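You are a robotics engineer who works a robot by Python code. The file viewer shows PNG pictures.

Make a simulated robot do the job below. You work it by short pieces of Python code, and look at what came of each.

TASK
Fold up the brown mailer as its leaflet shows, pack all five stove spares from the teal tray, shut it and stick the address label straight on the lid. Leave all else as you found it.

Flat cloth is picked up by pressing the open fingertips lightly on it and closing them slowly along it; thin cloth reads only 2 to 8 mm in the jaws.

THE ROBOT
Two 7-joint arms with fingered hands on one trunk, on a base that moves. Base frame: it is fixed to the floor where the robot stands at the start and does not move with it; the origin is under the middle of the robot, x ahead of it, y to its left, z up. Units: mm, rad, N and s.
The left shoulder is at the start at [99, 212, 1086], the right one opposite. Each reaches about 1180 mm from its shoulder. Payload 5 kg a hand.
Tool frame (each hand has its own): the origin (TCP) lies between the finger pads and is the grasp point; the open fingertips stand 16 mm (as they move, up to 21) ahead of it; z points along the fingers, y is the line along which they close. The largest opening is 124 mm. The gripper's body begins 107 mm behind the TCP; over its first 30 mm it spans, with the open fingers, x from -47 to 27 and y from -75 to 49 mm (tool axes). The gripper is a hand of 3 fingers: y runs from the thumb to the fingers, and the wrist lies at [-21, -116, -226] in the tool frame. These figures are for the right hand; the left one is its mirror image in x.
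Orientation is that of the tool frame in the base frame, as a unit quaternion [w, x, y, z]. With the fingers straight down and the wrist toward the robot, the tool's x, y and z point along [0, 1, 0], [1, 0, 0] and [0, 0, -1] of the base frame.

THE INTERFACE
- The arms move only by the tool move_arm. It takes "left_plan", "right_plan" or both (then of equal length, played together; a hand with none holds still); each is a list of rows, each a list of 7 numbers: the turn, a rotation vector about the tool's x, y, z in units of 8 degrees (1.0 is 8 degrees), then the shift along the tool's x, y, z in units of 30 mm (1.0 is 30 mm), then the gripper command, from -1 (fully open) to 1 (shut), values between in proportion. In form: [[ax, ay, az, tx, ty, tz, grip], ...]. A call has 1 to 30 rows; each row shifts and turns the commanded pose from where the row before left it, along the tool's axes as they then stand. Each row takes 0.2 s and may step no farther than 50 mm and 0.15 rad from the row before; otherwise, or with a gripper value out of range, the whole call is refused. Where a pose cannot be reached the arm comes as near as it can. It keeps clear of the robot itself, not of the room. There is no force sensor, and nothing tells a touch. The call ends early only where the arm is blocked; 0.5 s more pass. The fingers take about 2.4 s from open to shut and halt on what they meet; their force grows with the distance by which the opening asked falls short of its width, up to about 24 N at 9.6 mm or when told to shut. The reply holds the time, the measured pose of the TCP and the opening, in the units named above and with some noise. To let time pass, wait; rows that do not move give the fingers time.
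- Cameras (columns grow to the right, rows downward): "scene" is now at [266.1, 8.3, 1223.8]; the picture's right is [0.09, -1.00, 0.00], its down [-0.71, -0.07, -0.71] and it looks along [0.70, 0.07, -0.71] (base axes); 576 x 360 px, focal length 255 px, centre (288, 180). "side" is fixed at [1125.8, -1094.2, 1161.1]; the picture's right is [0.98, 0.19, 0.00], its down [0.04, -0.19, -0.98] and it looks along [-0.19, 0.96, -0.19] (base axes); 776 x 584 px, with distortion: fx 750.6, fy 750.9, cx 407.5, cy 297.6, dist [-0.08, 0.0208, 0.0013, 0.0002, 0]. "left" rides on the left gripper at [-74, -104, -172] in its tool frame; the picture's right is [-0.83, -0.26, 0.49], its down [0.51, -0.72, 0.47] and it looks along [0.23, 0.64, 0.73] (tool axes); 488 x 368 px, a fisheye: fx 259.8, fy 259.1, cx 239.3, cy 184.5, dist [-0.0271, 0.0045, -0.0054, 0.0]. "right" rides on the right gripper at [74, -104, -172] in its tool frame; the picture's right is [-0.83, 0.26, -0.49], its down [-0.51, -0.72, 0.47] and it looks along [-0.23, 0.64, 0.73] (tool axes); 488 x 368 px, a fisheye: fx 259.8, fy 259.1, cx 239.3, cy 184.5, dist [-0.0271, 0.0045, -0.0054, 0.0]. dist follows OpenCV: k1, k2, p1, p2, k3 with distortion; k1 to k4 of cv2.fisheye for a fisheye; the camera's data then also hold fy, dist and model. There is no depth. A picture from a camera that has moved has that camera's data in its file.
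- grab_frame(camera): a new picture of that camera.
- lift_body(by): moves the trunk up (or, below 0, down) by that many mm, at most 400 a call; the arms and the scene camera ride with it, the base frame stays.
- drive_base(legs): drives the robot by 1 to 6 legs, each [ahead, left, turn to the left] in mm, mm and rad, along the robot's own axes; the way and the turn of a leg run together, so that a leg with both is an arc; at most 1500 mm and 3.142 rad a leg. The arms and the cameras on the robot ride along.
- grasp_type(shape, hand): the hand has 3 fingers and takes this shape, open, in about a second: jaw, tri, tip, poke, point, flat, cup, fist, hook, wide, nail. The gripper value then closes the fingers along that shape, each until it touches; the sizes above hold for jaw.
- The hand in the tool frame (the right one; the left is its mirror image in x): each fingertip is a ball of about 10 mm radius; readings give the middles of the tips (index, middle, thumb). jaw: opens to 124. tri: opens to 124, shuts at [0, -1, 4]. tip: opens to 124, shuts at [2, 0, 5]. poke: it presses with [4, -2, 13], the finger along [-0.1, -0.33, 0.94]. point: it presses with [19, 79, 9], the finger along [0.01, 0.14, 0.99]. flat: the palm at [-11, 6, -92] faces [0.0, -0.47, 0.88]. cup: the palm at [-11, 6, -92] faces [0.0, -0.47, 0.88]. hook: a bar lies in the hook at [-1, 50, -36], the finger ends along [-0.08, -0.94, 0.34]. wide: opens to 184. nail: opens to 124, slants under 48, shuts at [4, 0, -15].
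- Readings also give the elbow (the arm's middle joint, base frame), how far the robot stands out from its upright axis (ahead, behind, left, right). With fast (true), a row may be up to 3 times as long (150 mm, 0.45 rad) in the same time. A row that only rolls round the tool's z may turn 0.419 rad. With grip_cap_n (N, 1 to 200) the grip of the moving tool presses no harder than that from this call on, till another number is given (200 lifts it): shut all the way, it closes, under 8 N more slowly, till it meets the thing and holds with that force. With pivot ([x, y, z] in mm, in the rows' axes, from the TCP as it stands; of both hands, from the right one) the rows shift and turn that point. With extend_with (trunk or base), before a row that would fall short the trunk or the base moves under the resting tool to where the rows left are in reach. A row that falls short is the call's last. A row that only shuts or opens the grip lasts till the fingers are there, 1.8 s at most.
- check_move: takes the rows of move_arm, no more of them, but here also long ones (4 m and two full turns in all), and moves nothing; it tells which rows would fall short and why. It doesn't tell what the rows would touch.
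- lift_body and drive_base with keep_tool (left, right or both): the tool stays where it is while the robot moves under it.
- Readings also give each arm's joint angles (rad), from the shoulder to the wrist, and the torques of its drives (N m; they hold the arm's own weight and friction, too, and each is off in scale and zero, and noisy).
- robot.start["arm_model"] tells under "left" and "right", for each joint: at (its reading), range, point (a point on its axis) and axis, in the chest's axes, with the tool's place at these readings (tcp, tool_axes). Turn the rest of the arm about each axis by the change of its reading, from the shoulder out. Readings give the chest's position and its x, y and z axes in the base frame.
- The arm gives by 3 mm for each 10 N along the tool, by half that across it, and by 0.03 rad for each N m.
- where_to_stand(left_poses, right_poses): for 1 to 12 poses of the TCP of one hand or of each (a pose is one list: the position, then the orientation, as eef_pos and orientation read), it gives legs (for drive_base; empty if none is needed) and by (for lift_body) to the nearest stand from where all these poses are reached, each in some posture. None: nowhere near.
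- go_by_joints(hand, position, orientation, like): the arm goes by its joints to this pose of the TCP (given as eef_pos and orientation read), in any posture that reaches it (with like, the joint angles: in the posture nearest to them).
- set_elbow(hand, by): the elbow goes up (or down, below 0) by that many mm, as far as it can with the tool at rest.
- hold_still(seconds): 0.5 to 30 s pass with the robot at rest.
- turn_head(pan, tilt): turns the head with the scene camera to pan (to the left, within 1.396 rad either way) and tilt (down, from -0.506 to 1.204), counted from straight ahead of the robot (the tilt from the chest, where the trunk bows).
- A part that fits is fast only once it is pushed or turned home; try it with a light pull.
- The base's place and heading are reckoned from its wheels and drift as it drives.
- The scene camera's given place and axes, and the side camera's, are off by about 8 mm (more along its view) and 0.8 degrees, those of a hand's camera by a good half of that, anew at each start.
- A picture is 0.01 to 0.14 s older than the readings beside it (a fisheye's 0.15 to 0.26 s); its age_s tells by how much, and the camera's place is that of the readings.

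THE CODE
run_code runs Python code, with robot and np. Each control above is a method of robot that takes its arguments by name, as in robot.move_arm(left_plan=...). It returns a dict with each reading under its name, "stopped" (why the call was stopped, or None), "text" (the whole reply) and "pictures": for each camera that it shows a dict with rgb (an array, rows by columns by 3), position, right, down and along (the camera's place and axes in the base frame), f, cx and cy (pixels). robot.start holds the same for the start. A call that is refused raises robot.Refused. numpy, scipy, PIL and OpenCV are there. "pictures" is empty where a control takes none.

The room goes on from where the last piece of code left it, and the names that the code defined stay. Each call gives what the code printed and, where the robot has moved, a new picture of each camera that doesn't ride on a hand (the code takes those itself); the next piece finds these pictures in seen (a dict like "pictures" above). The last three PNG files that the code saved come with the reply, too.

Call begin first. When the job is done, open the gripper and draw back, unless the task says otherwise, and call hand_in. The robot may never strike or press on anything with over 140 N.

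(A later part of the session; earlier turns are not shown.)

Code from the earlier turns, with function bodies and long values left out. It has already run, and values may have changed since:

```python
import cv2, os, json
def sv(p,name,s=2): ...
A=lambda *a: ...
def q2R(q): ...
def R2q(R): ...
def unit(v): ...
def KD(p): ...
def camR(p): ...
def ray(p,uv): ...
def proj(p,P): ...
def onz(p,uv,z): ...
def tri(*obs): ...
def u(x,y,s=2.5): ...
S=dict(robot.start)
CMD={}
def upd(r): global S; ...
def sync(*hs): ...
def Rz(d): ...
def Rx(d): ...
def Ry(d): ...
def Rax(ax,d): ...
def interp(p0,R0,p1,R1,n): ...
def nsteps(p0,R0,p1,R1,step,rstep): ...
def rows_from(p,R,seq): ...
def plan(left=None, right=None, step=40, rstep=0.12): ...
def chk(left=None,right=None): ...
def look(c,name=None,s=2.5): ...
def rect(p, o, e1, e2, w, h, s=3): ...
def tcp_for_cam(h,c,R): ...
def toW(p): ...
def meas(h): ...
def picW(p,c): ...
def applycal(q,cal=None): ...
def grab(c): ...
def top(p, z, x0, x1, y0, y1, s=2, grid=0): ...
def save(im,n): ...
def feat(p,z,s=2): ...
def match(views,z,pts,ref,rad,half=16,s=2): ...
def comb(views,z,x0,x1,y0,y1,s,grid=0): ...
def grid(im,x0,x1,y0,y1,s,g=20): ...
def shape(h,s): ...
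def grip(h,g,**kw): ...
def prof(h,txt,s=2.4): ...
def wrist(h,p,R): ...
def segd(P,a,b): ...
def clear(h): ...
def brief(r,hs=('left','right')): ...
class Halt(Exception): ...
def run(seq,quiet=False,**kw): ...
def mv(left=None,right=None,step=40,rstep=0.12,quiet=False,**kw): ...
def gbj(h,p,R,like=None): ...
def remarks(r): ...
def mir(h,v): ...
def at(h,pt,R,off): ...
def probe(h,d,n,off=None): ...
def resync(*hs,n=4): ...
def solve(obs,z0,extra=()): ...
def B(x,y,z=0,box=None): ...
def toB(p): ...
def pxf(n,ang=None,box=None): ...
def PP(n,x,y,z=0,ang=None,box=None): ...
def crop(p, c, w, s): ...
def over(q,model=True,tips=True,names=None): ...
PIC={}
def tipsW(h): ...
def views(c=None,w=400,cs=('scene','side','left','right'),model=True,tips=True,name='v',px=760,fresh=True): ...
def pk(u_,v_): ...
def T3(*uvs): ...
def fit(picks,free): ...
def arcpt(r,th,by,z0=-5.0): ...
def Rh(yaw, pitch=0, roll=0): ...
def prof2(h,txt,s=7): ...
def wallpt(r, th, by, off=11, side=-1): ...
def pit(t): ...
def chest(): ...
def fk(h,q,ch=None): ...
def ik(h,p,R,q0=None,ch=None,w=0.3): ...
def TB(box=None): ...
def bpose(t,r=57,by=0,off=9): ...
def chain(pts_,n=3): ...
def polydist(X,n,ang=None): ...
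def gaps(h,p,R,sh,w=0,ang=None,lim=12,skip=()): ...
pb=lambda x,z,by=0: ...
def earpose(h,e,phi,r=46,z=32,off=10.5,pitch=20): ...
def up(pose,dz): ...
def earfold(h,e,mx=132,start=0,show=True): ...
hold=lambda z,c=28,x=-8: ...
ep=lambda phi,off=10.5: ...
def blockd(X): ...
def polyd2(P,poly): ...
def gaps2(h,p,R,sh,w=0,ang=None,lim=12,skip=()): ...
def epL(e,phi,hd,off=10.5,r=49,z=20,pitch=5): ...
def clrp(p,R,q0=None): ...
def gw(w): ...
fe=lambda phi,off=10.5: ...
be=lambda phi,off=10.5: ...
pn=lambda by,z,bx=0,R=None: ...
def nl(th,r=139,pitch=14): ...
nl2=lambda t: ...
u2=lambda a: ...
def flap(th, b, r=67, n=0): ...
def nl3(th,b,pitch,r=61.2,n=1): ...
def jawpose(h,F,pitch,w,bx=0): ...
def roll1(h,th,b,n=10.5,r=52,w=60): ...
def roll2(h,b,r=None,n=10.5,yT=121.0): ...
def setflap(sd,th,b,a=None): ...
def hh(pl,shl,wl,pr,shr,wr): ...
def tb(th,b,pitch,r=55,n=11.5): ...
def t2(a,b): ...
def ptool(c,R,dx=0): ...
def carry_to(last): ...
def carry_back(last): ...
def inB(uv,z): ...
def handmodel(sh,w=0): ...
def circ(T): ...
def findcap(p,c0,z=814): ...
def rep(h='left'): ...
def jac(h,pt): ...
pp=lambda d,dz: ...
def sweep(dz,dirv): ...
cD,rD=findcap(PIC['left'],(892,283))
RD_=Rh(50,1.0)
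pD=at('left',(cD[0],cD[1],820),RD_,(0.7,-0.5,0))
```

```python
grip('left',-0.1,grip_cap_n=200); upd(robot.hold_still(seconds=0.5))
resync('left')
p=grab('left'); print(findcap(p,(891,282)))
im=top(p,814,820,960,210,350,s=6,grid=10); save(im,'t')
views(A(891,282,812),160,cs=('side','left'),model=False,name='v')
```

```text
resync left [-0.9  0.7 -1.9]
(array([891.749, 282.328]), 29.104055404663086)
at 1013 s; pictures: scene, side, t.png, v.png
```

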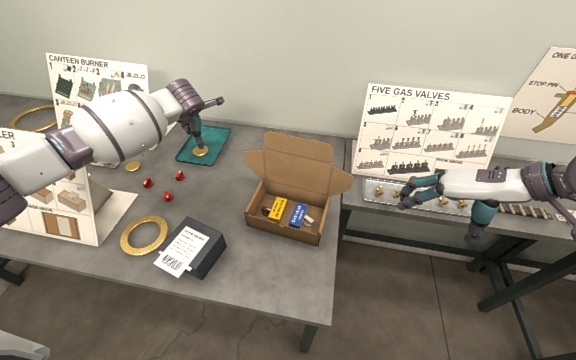

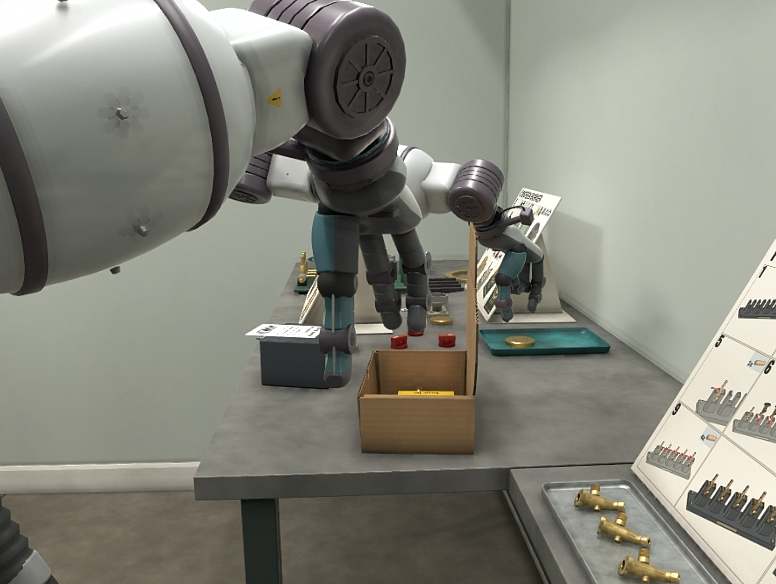

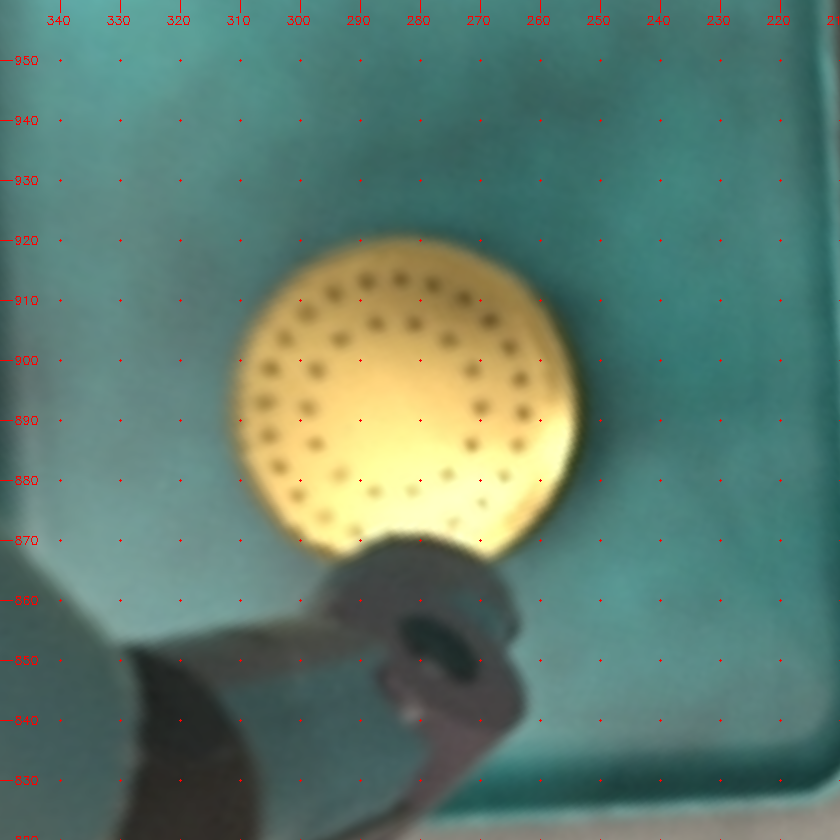

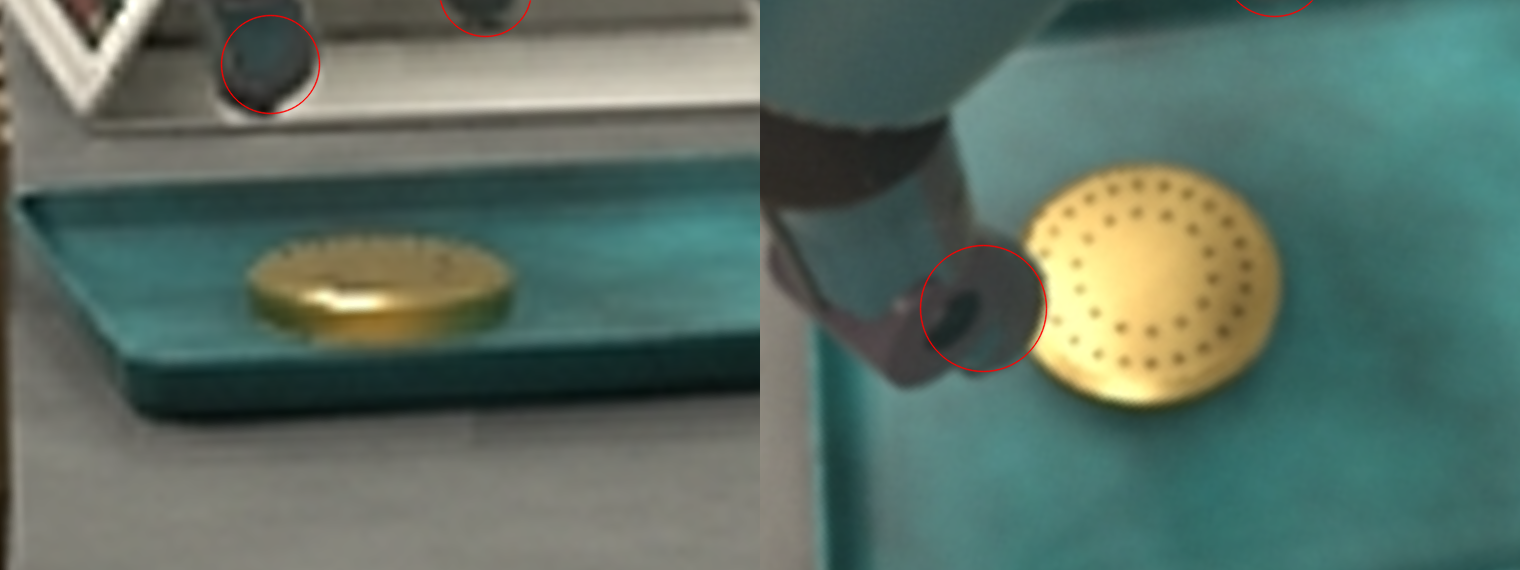

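```python
Rn=Rh(50,1)
def tz(h='left'):
    T=tipsW(h); t=S[h+'_fingertips']; print('w',S[h+'_gripper_width'],'I',T[0].round(1),'T',T[2].round(1),'d',round(float(np.linalg.norm(T[0]-T[2])),1),t[0],t[2],'z',meas(h)[0][2].round(1),'cmd',CMD[h][0][2].round(1))
c=A(892,283.5,0)
def nailpose(z): 
    p=c-Rn@A(-2.4,-0.5,-14); p[2]=z; return p
mv(left=(nailpose(840),Rn,0.0),quiet=True); upd(robot.hold_still(seconds=0.7)); tz()
mv(left=(nailpose(822),Rn),step=10,quiet=True); tz()
mv(left=(nailpose(815),Rn,0.1),step=4,quiet=True); upd(robot.hold_still(seconds=0.7)); tz()
for z in (812,810,808):
    mv(left=(nailpose(z),Rn),quiet=True); upd(robot.hold_still(seconds=0.5)); tz()
views(A(891,282,815),130,cs=('side','left'),model=False,name='v')
```

```text
w 62.2 I [918.4 314.6 845.4] T [865.5 252.3 845.7] d 81.8 [-1.8, 40.8, -3.3] [-1.5, -41.0, -4.6] z 841.6 cmd 840.0
w 62.2 I [918.1 314.  826.6] T [865.1 251.6 826.9] d 81.8 [-1.8, 40.8, -3.3] [-1.5, -41.0, -4.6] z 822.8 cmd 822.0
w 55.6 I [916.6 309.9 825.6] T [866.7 252.9 826. ] d 75.7 [-2.4, 36.6, -9.1] [-1.0, -39.1, -10.5] z 816.0 cmd 815.0
w 55.6 I [915.6 312.7 821.7] T [866.6 253.4 822.1] d 76.9 [-2.0, 38.0, -8.7] [-2.7, -38.9, -10.1] z 812.5 cmd 812.0
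w 55.6 I [916.  313.  821.2] T [866.9 253.7 821.6] d 76.9 [-2.0, 38.0, -8.7] [-2.7, -38.9, -10.1] z 812.0 cmd 810.0
w 55.6 I [917.5 313.  818.2] T [868.5 253.7 818.6] d 76.9 [-2.0, 38.0, -8.7] [-2.7, -38.9, -10.1] z 809.0 cmd 808.0
at 1023 s; pictures: scene, side, v.png
```

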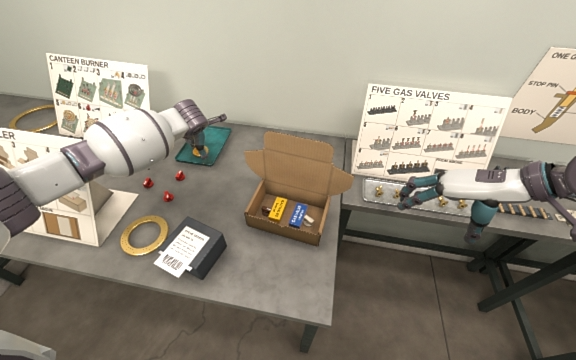

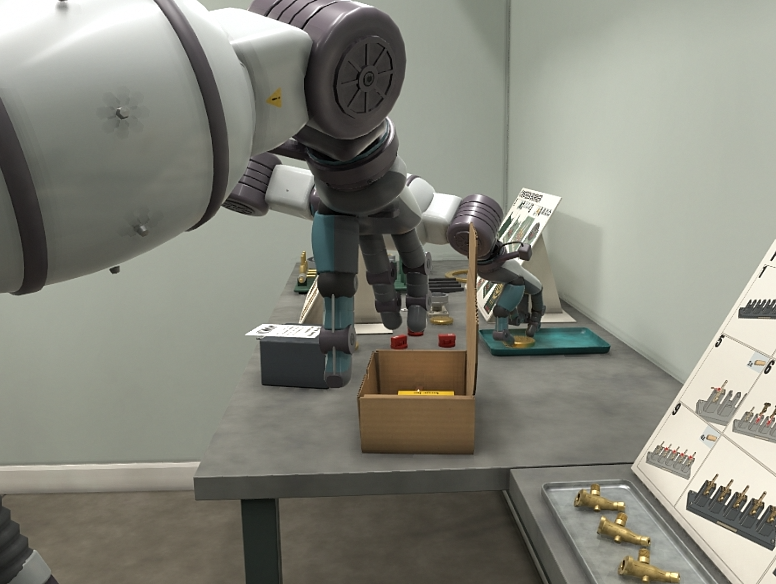

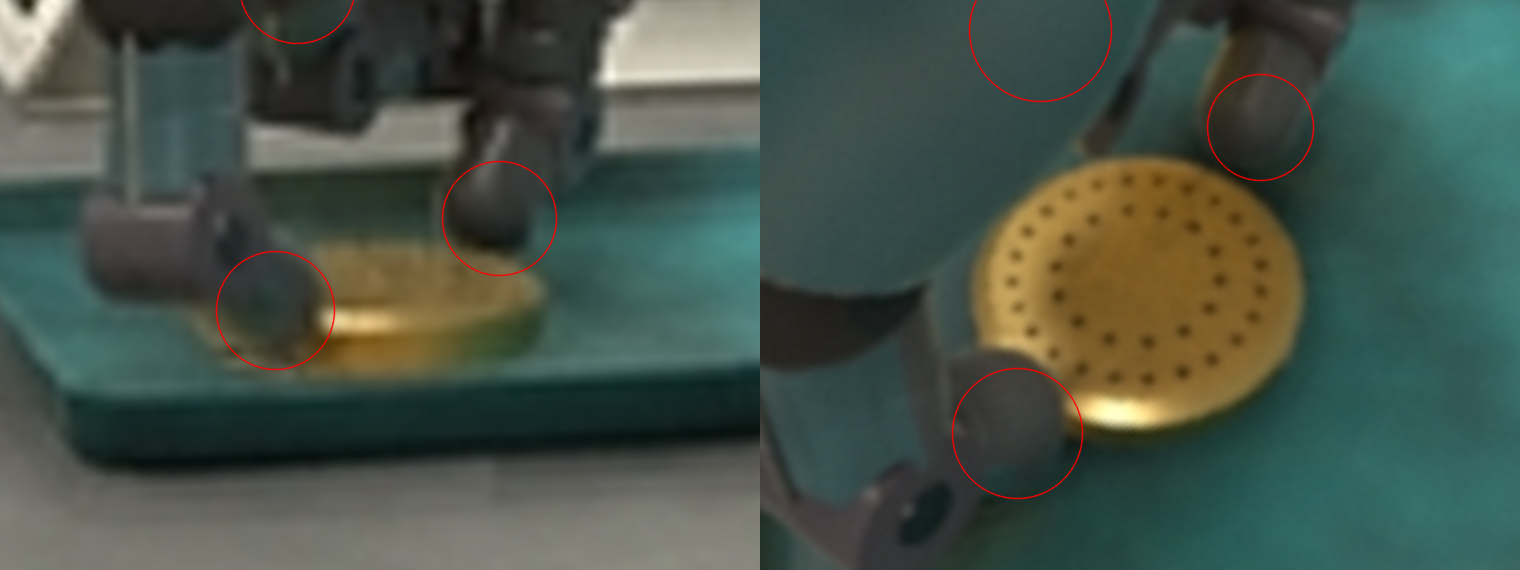

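```python
mv(left=(nailpose(805.5),Rn,0.16),quiet=True,grip_cap_n=12); upd(robot.hold_still(seconds=0.8)); tz()
mv(left=(nailpose(804),Rn,0.22),quiet=True); upd(robot.hold_still(seconds=0.8)); tz()
grip('left',0.30); upd(robot.hold_still(seconds=0.8)); tz()
views(A(891,282,815),130,cs=('side','left'),model=False,name='v')
```

```text
w 52.9 I [915.4 305.8 819. ] T [870.8 254.4 818.8] d 68.0 [-3.6, 32.6, -11.3] [-2.6, -35.4, -11.9] z 807.3 cmd 805.5
w 50.9 I [913.3 308.9 818.3] T [868.3 256.4 819.6] d 69.2 [-2.7, 33.5, -11.8] [-2.1, -35.7, -13.9] z 806.1 cmd 804.0
w 50.2 I [913.5 308.6 819.1] T [868.1 256.3 819.2] d 69.2 [-3.1, 33.5, -12.9] [-2.1, -35.7, -13.9] z 805.8 cmd 804.0
at 1030 s; pictures: scene, side, v.png
```

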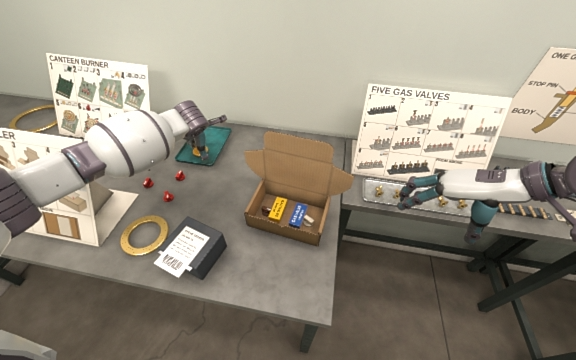

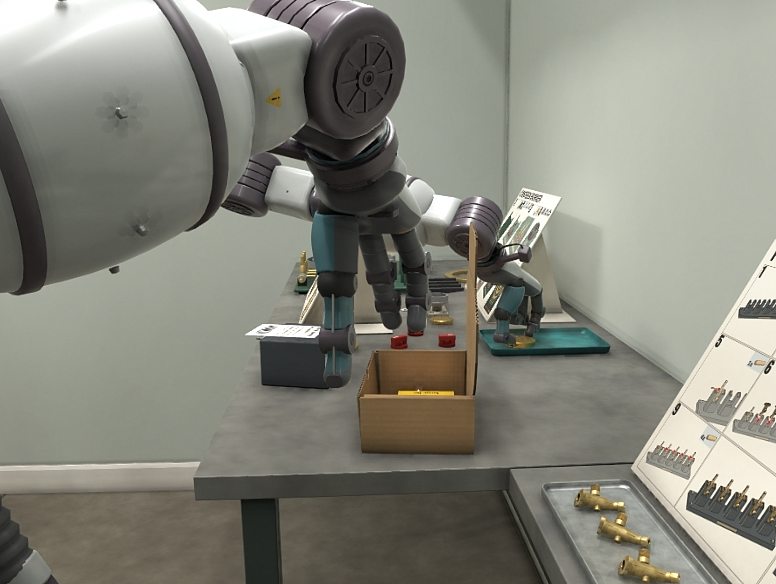

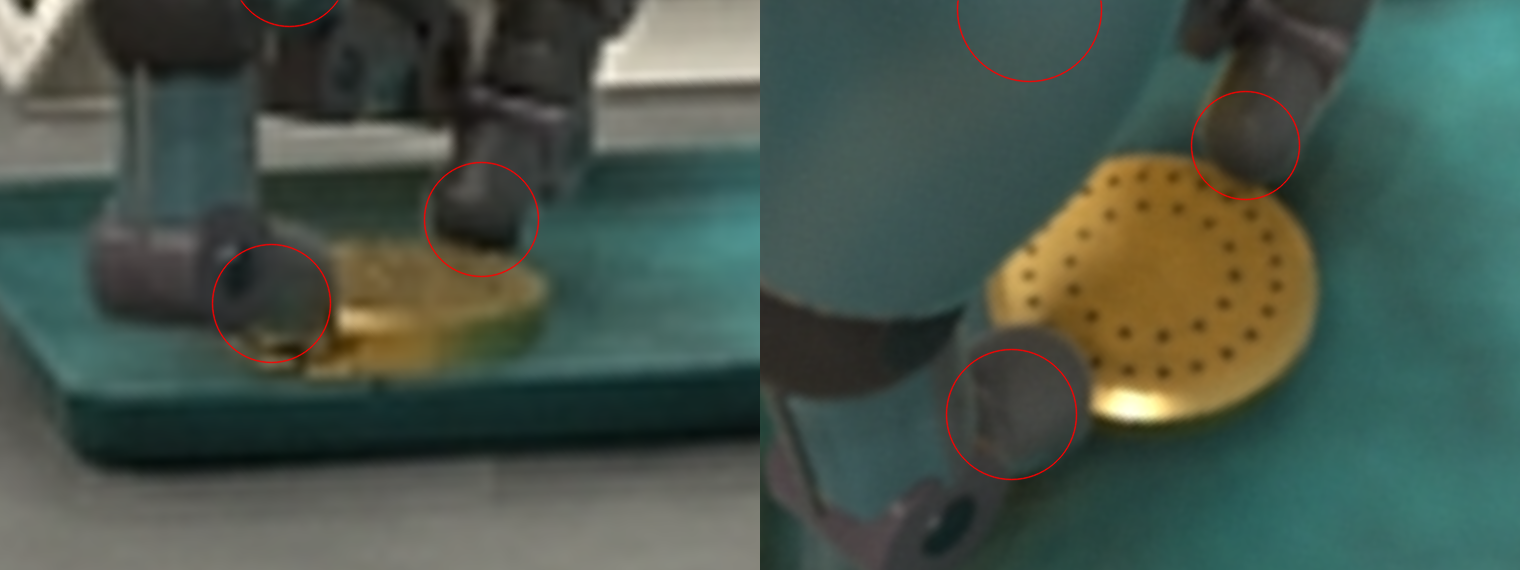

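```python
for z in (805.5,807,808.5,810,812):
    mv(left=(nailpose(z),Rn),quiet=True); upd(robot.hold_still(seconds=0.5)); tz()
    if S['left_gripper_width']<48.3: break
views(A(891,282,815),130,cs=('side','left'),model=False,name='v')
```

```text
w 49.9 I [913.8 308.7 819.3] T [869.8 258.6 820.7] d 66.8 [-3.1, 33.5, -12.9] [-1.7, -33.2, -15.1] z 806.0 cmd 805.5
w 49.9 I [914.7 309.4 820.6] T [870.6 259.2 822. ] d 66.8 [-3.1, 33.5, -12.9] [-1.7, -33.2, -15.1] z 807.3 cmd 807.0
w 49.9 I [915.6 309.1 822.3] T [871.5 258.9 823.7] d 66.8 [-3.1, 33.5, -12.9] [-1.7, -33.2, -15.1] z 809.0 cmd 808.5
w 50.1 I [914.9 308.4 823. ] T [872.4 257.1 823.2] d 66.6 [-3.1, 33.5, -12.9] [-3.6, -33.1, -13.9] z 809.7 cmd 810.0
w 50.1 I [914.7 309.2 824.4] T [872.1 258.  824.6] d 66.6 [-3.1, 33.5, -12.9] [-3.6, -33.1, -13.9] z 811.1 cmd 812.0
at 1039 s; pictures: scene, side, v.png
```

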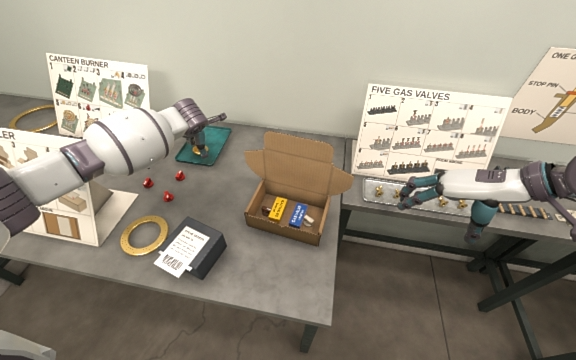

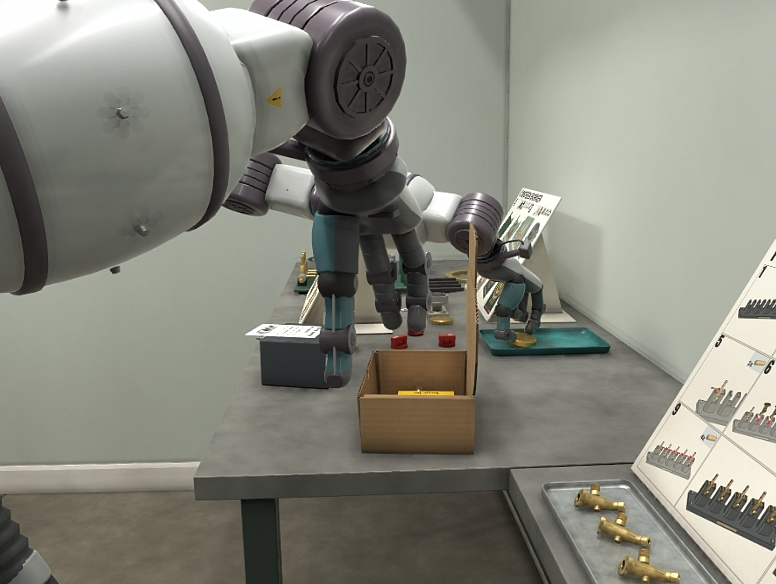

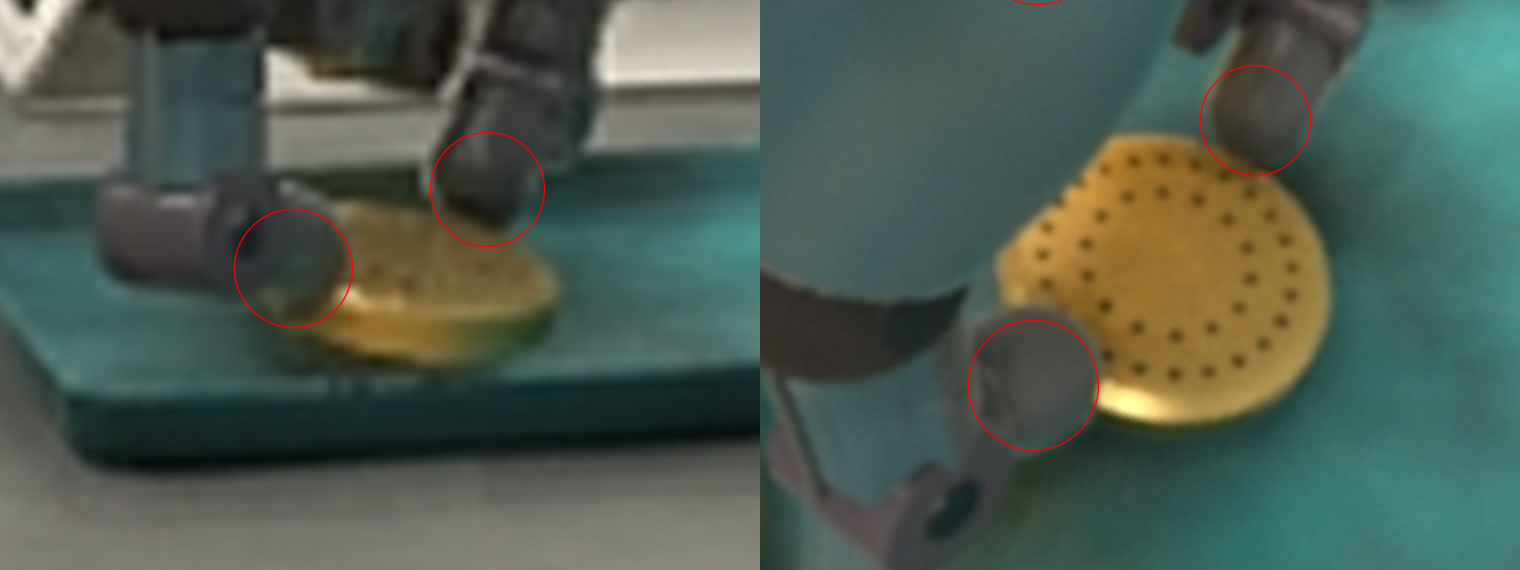

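```python
for z in (817,823,830):
    mv(left=(nailpose(z),Rn),step=1.5,quiet=True); tz()
    if S['left_gripper_width']<47: break
views(A(891,282,825),130,cs=('side','left'),model=False,name='v')
```

```text
w 50.1 I [915.4 308.3 830. ] T [870.7 257.9 830.6] d 67.3 [-3.1, 33.5, -12.9] [-1.4, -33.8, -14.3] z 816.7 cmd 817.0
w 50.1 I [914.8 307.8 837.5] T [870.2 257.4 838.1] d 67.3 [-3.1, 33.5, -12.9] [-1.4, -33.8, -14.3] z 824.2 cmd 823.0
w 50.1 I [914.2 307.5 843.6] T [869.5 257.1 844.2] d 67.3 [-3.1, 33.5, -12.9] [-1.4, -33.8, -14.3] z 830.3 cmd 830.0
at 1045 s; pictures: scene, side, v.png
```

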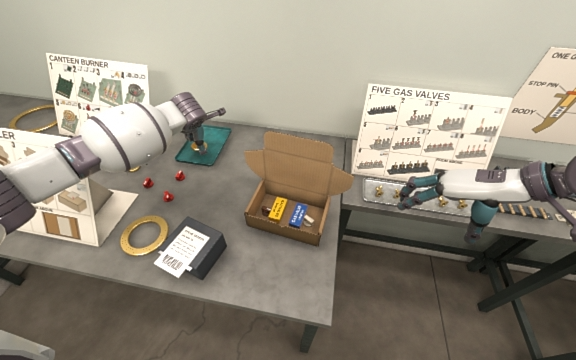

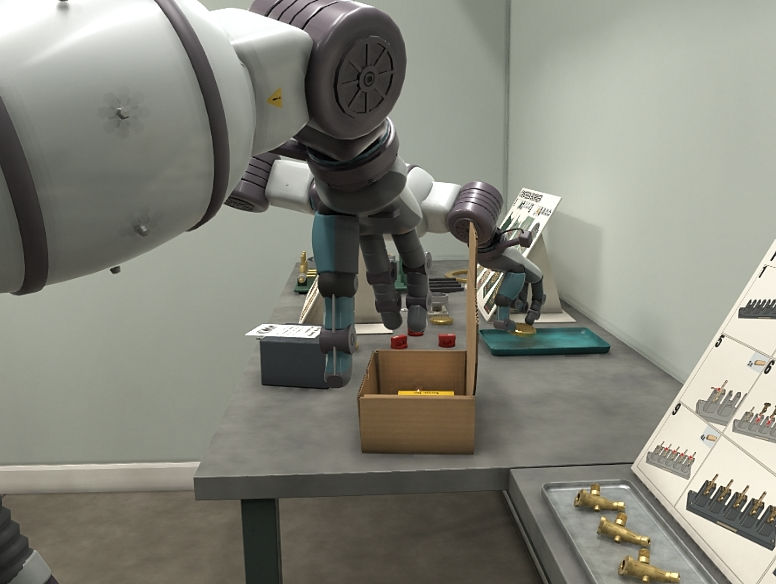

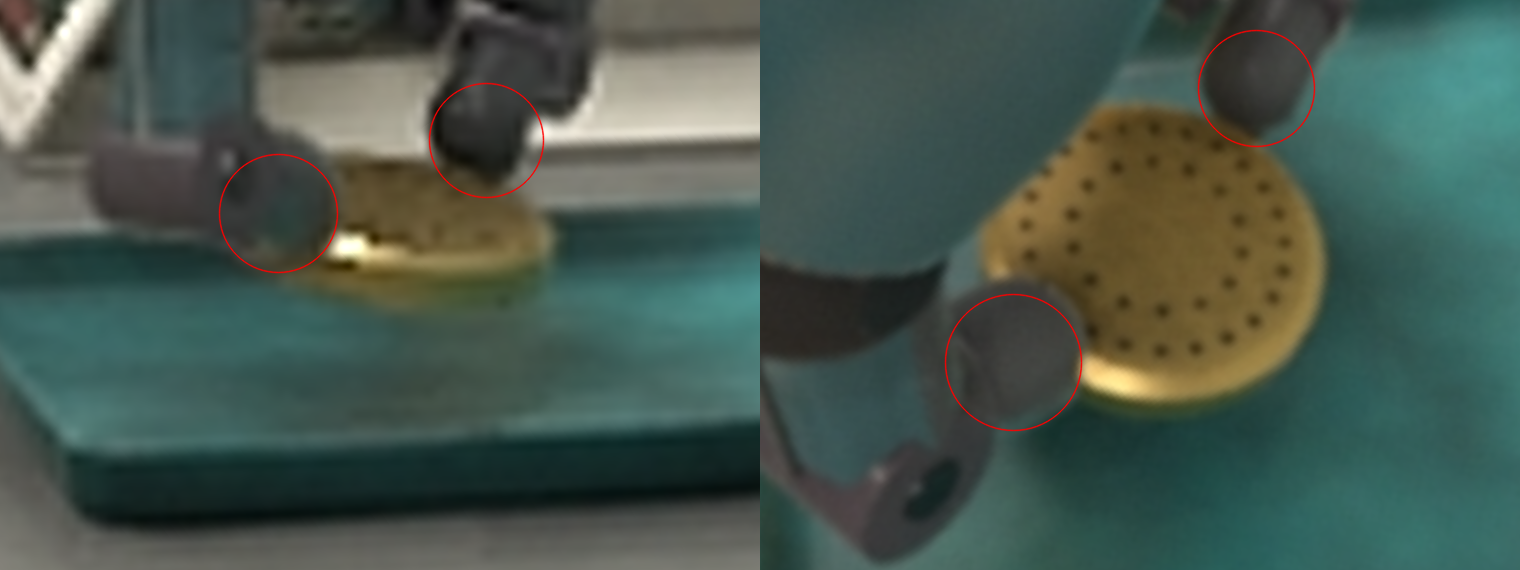

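```python
p=PIC['left']
save(top(p,817.5,800,900,180,280,s=8,grid=10),'t')
save(top(p,838,850,940,240,330,s=8,grid=10),'t2')
print(meas('left'), p['position'])
```

```text
(array([890.357, 284.003, 830.3  ]), array([[-0.765,  0.644,  0.011],
       [ 0.644,  0.765,  0.008],
       [-0.003,  0.013, -1.   ]])) [876.539 160.617 998.859]
at 1045 s; pictures: t.png, t2.png
```

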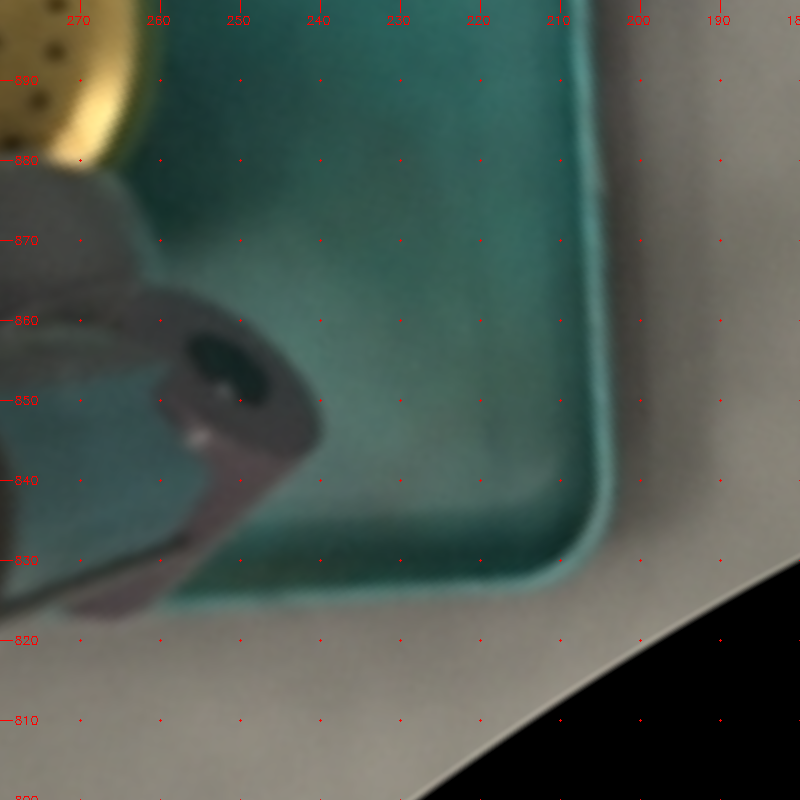

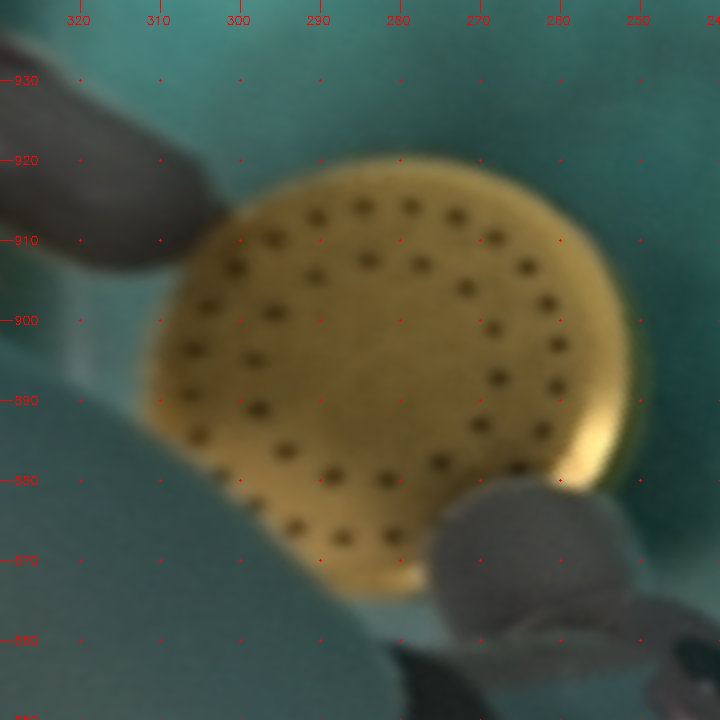

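```python
c0=c.copy()
p0=nailpose(834); c=c0+A(-53.4,-65.6,0); p1=nailpose(834)
mv(left=[(p0,Rn),(p0*0.96+p1*0.04,Rn)],step=2,quiet=True)
mv(left=[(p0*0.04+p1*0.96,Rn),(p1,Rn)],step=5); tz()
if S['left_gripper_width']>47:
    mv(left=(nailpose(826),Rn),step=2,quiet=True); tz()
views(A(840,217,820),130,cs=('side','left'),model=False,name='v')
save(top(PIC['left'],822,790,890,170,270,s=8,grid=10),'t')
```

```text
left [836.3 217.9 836.4] err [-1.  -2.1  2.4] [-0.2  0.1 -0.1] w 50.1 elb [ 359.  359. 1109.] clr 143 q [ 1.07  0.96 -0.97  1.67  0.46 -1.44  1.53]
w 50.1 I [860.1 241.4 849.7] T [815.4 191.1 850.3] d 67.3 [-3.1, 33.5, -12.9] [-1.4, -33.8, -14.3] z 836.4 cmd 834.0
w 50.1 I [862.4 242.1 840.6] T [817.7 191.7 841.2] d 67.3 [-3.1, 33.5, -12.9] [-1.4, -33.8, -14.3] z 827.3 cmd 826.0
at 1054 s; pictures: scene, side, v.png, t.png
```

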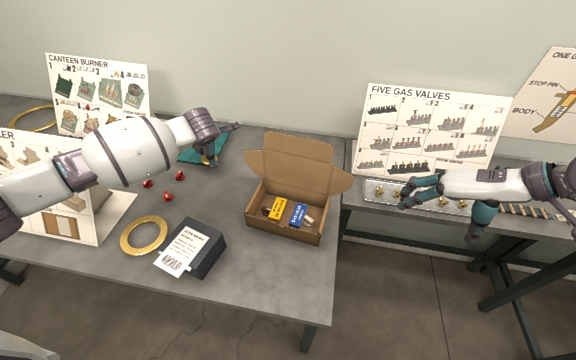

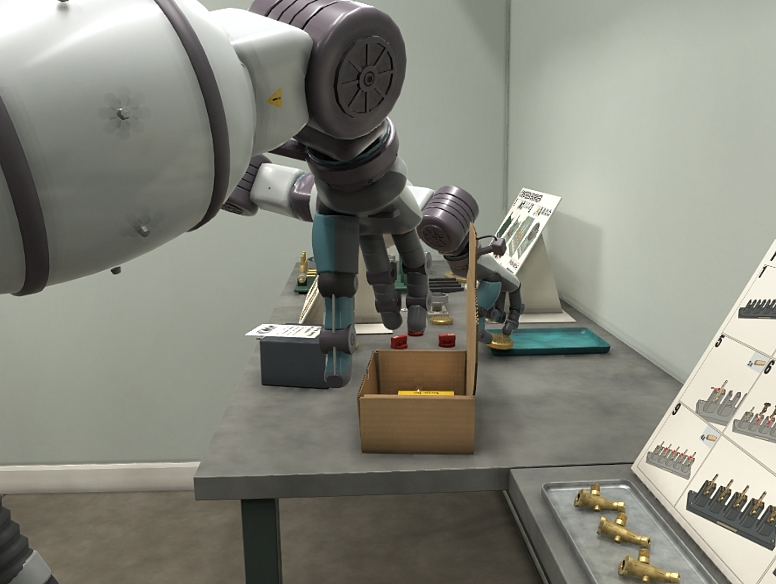

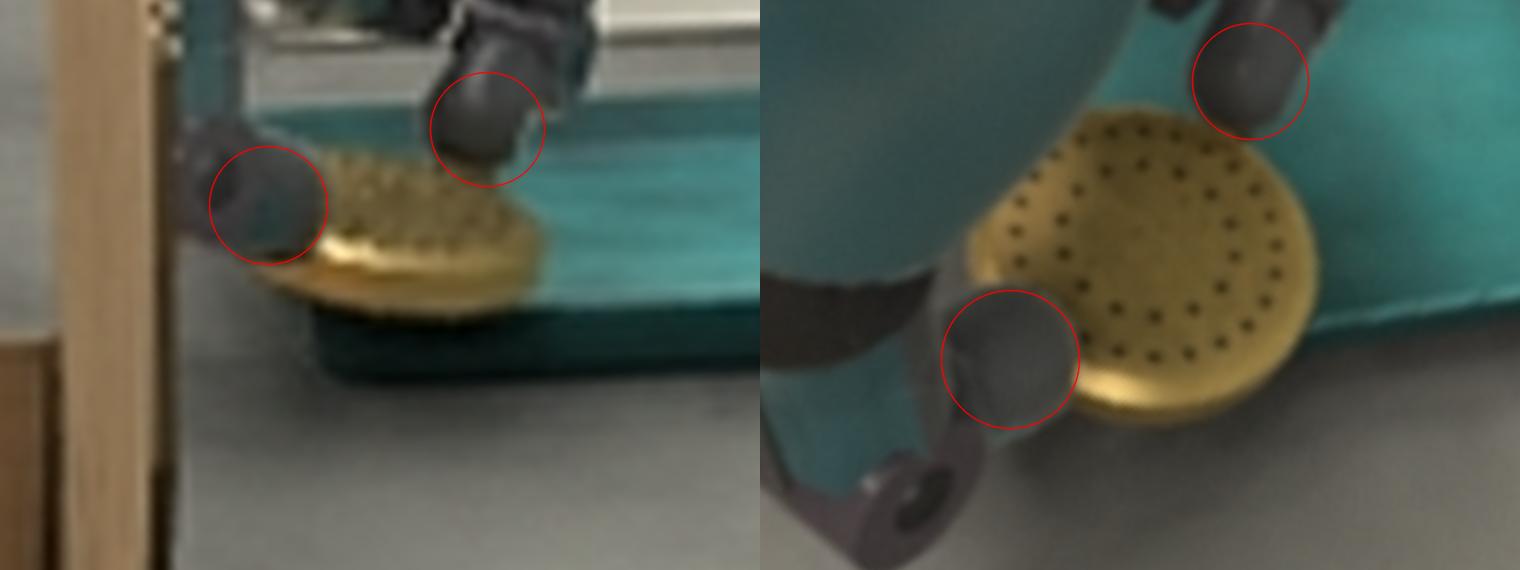

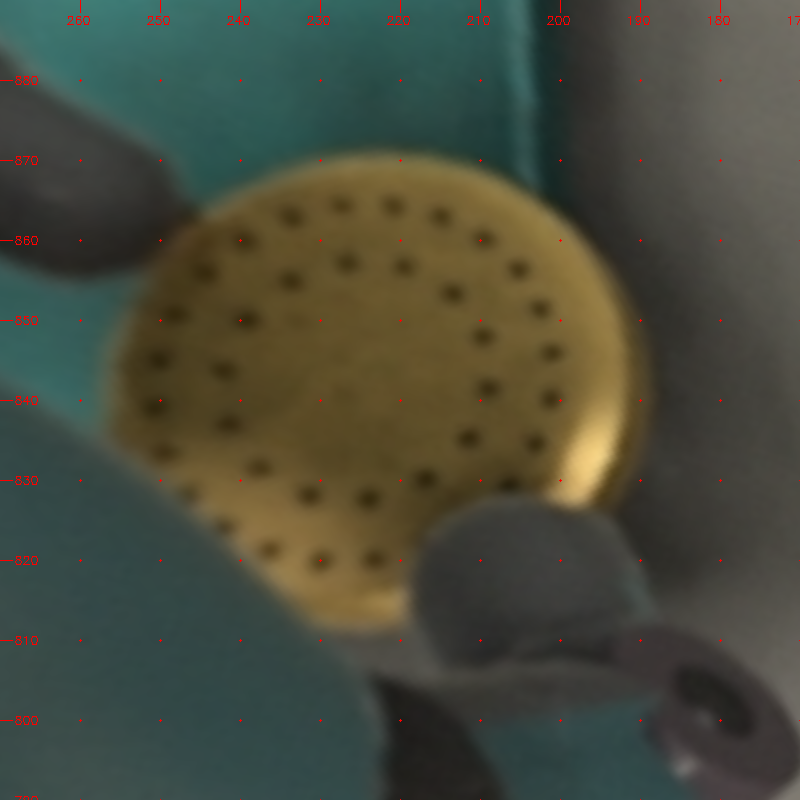

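```python
mv(left=(nailpose(822),Rn),step=1.5,quiet=True); tz()
mv(left=(nailpose(819.5),Rn),step=1.5,quiet=True); tz()
views(A(840,217,820),130,cs=('side','left'),model=False,name='v')
```

```text
w 50.0 I [859.8 240.4 837.2] T [817.3 190.  838.2] d 65.9 [-3.1, 31.9, -13.2] [-3.0, -34.0, -15.0] z 823.6 cmd 822.0
w 42.6 I [859.2 237.  836.4] T [820.1 191.2 837.3] d 60.2 [-3.9, 29.7, -15.0] [-3.5, -30.5, -16.7] z 821.0 cmd 819.5
at 1058 s; pictures: scene, side, v.png
```

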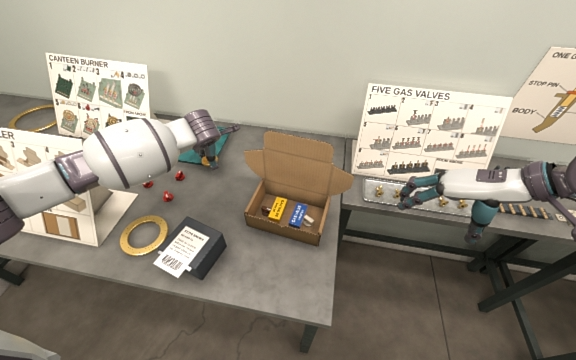

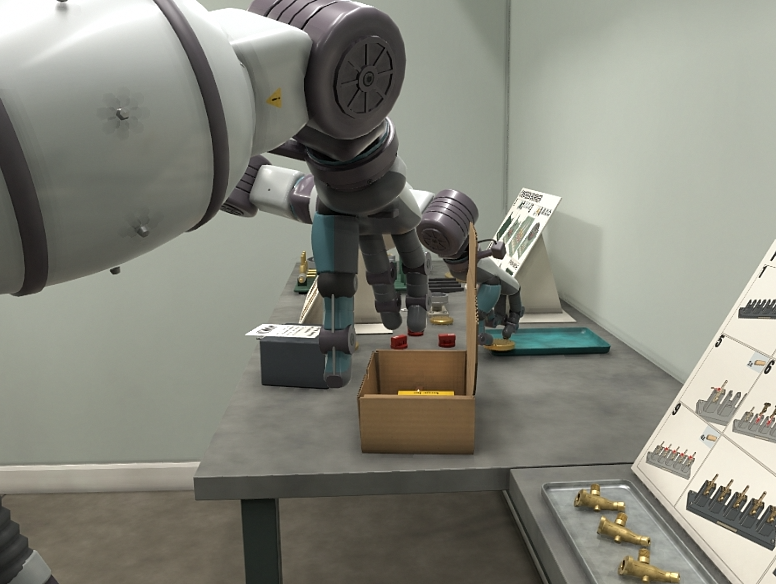

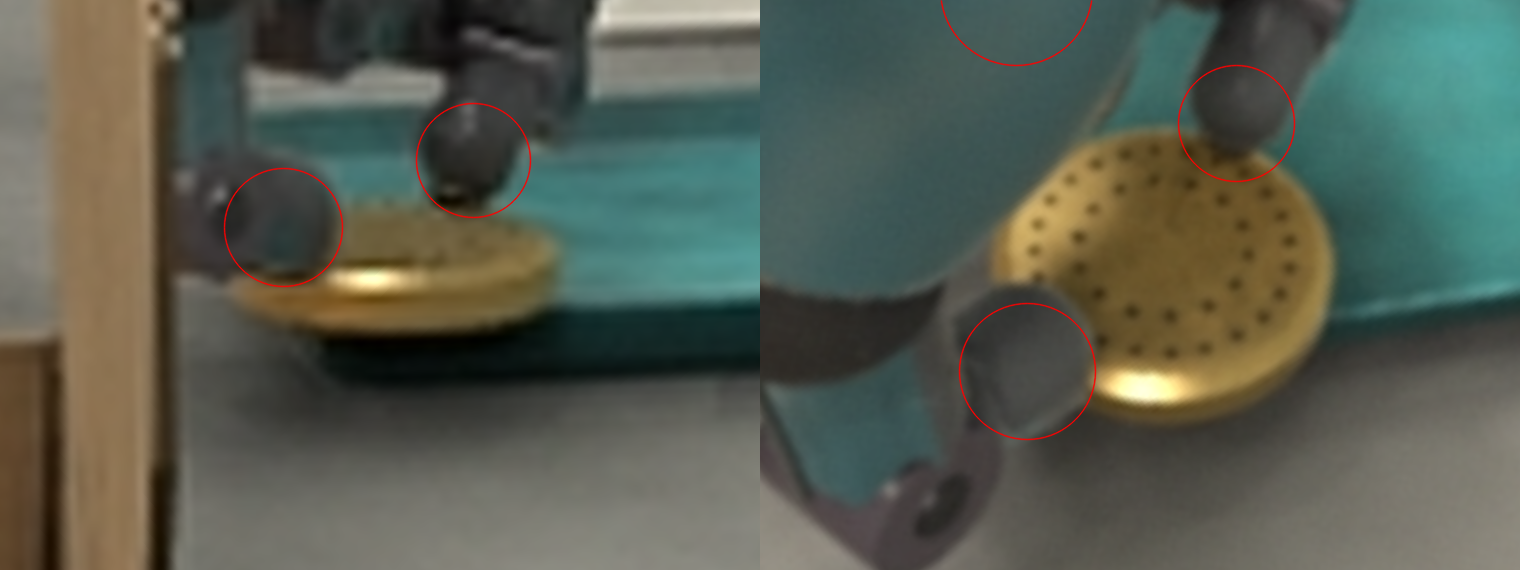

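```python
mv(left=(nailpose(830),Rn),step=5,quiet=True)
mv(left=(nailpose(875),Rn),quiet=True)
shape('left','jaw'); grip('left',gw(84),grip_cap_n=200); upd(robot.hold_still(seconds=0.8)); resync('left')
p=grab('left'); print(findcap(p,(841,217),826)); print(S['left_fingertips'])
save(top(p,826,790,890,170,270,s=8,grid=10),'t')
views(A(840,217,820),130,cs=('side','left'),model=False,name='v')
```

```text
resync left [-0.2 -1.9  1.7]
(array([842.625, 215.476]), 29.889677047729492)
[[-7.8, 52.1, 4.6], [15.6, 52.1, 4.7], [0.1, -52.6, 4.2]]
at 1069 s; pictures: scene, side, t.png, v.png
```

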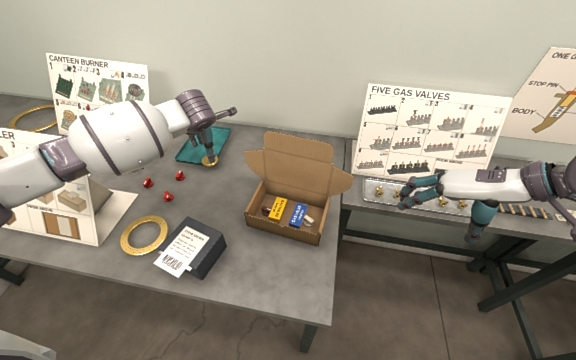

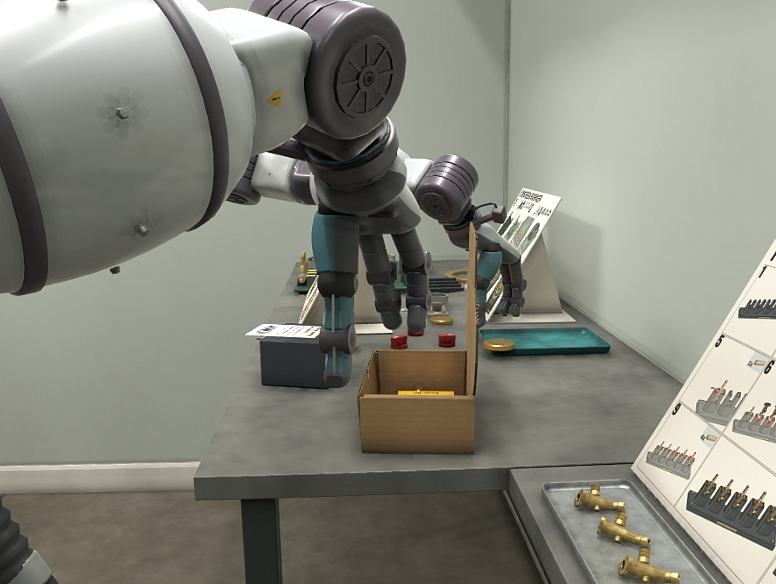

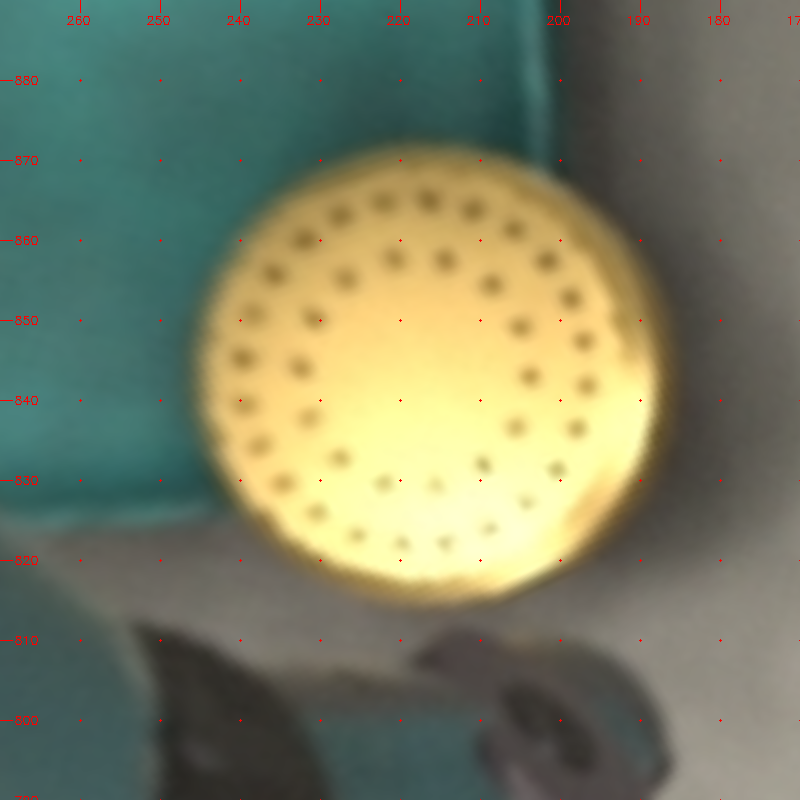

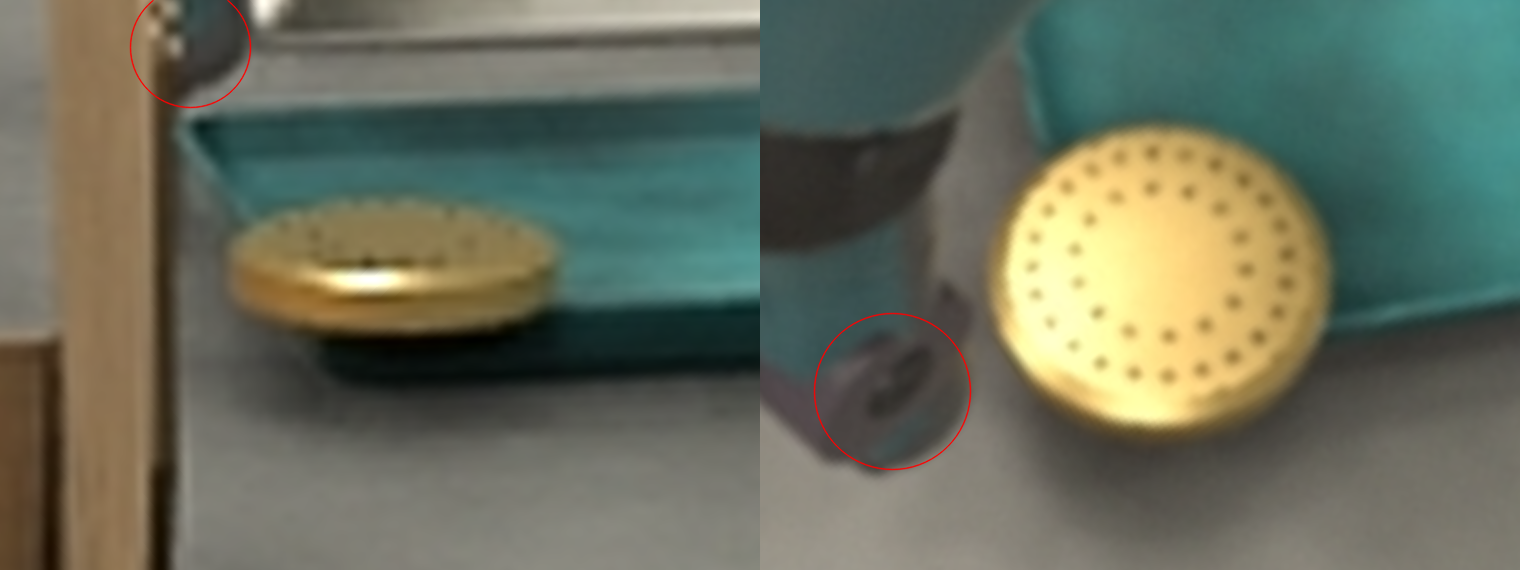

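```python
Rj=Rh(50,0)
pg=A(843,217,0)-Rj@A(3,1,0); pg[2]=823.5
mv(left=(pg+A(0,0,25),Rj,gw(78)),quiet=True)
mv(left=(pg,Rj),step=8); upd(robot.hold_still(seconds=0.5)); tz()
grip('left',gw(62),grip_cap_n=14); upd(robot.hold_still(seconds=0.5)); tz()
grip('left',gw(44)); upd(robot.hold_still(seconds=1.0)); tz(); print(S['left_fingertips'])
views(A(840,217,820),130,cs=('side','left'),model=False,name='v')
```

```text
left [845.5 214.9 824.3] err [0.9 0.6 0.8] [ 0.4 -0.2 -0.1] w 78.3 elb [ 366.  349. 1104.] clr 143 q [ 1.08  0.93 -0.98  1.63  0.46 -1.43  1.52]
w 78.3 I [882.7 247.7 819.7] T [813.  177.3 820.7] d 99.1 [-7.7, 49.0, 5.1] [0.3, -49.8, 3.3] z 824.4 cmd 823.5
w 61.6 I [877.3 240.5 820.1] T [818.4 183.4 820.1] d 82.0 [-8.2, 39.9, 4.6] [0.1, -41.7, 4.0] z 824.4 cmd 823.5
w 48.0 I [873.6 235.7 819.8] T [822.  188.2 821. ] d 70.1 [-8.5, 34.0, 4.6] [0.4, -35.5, 2.9] z 824.2 cmd 823.5
[[-8.5, 34.0, 4.6], [15.0, 33.0, 4.5], [0.4, -35.5, 2.9]]
at 1079 s; pictures: scene, side, v.png
```

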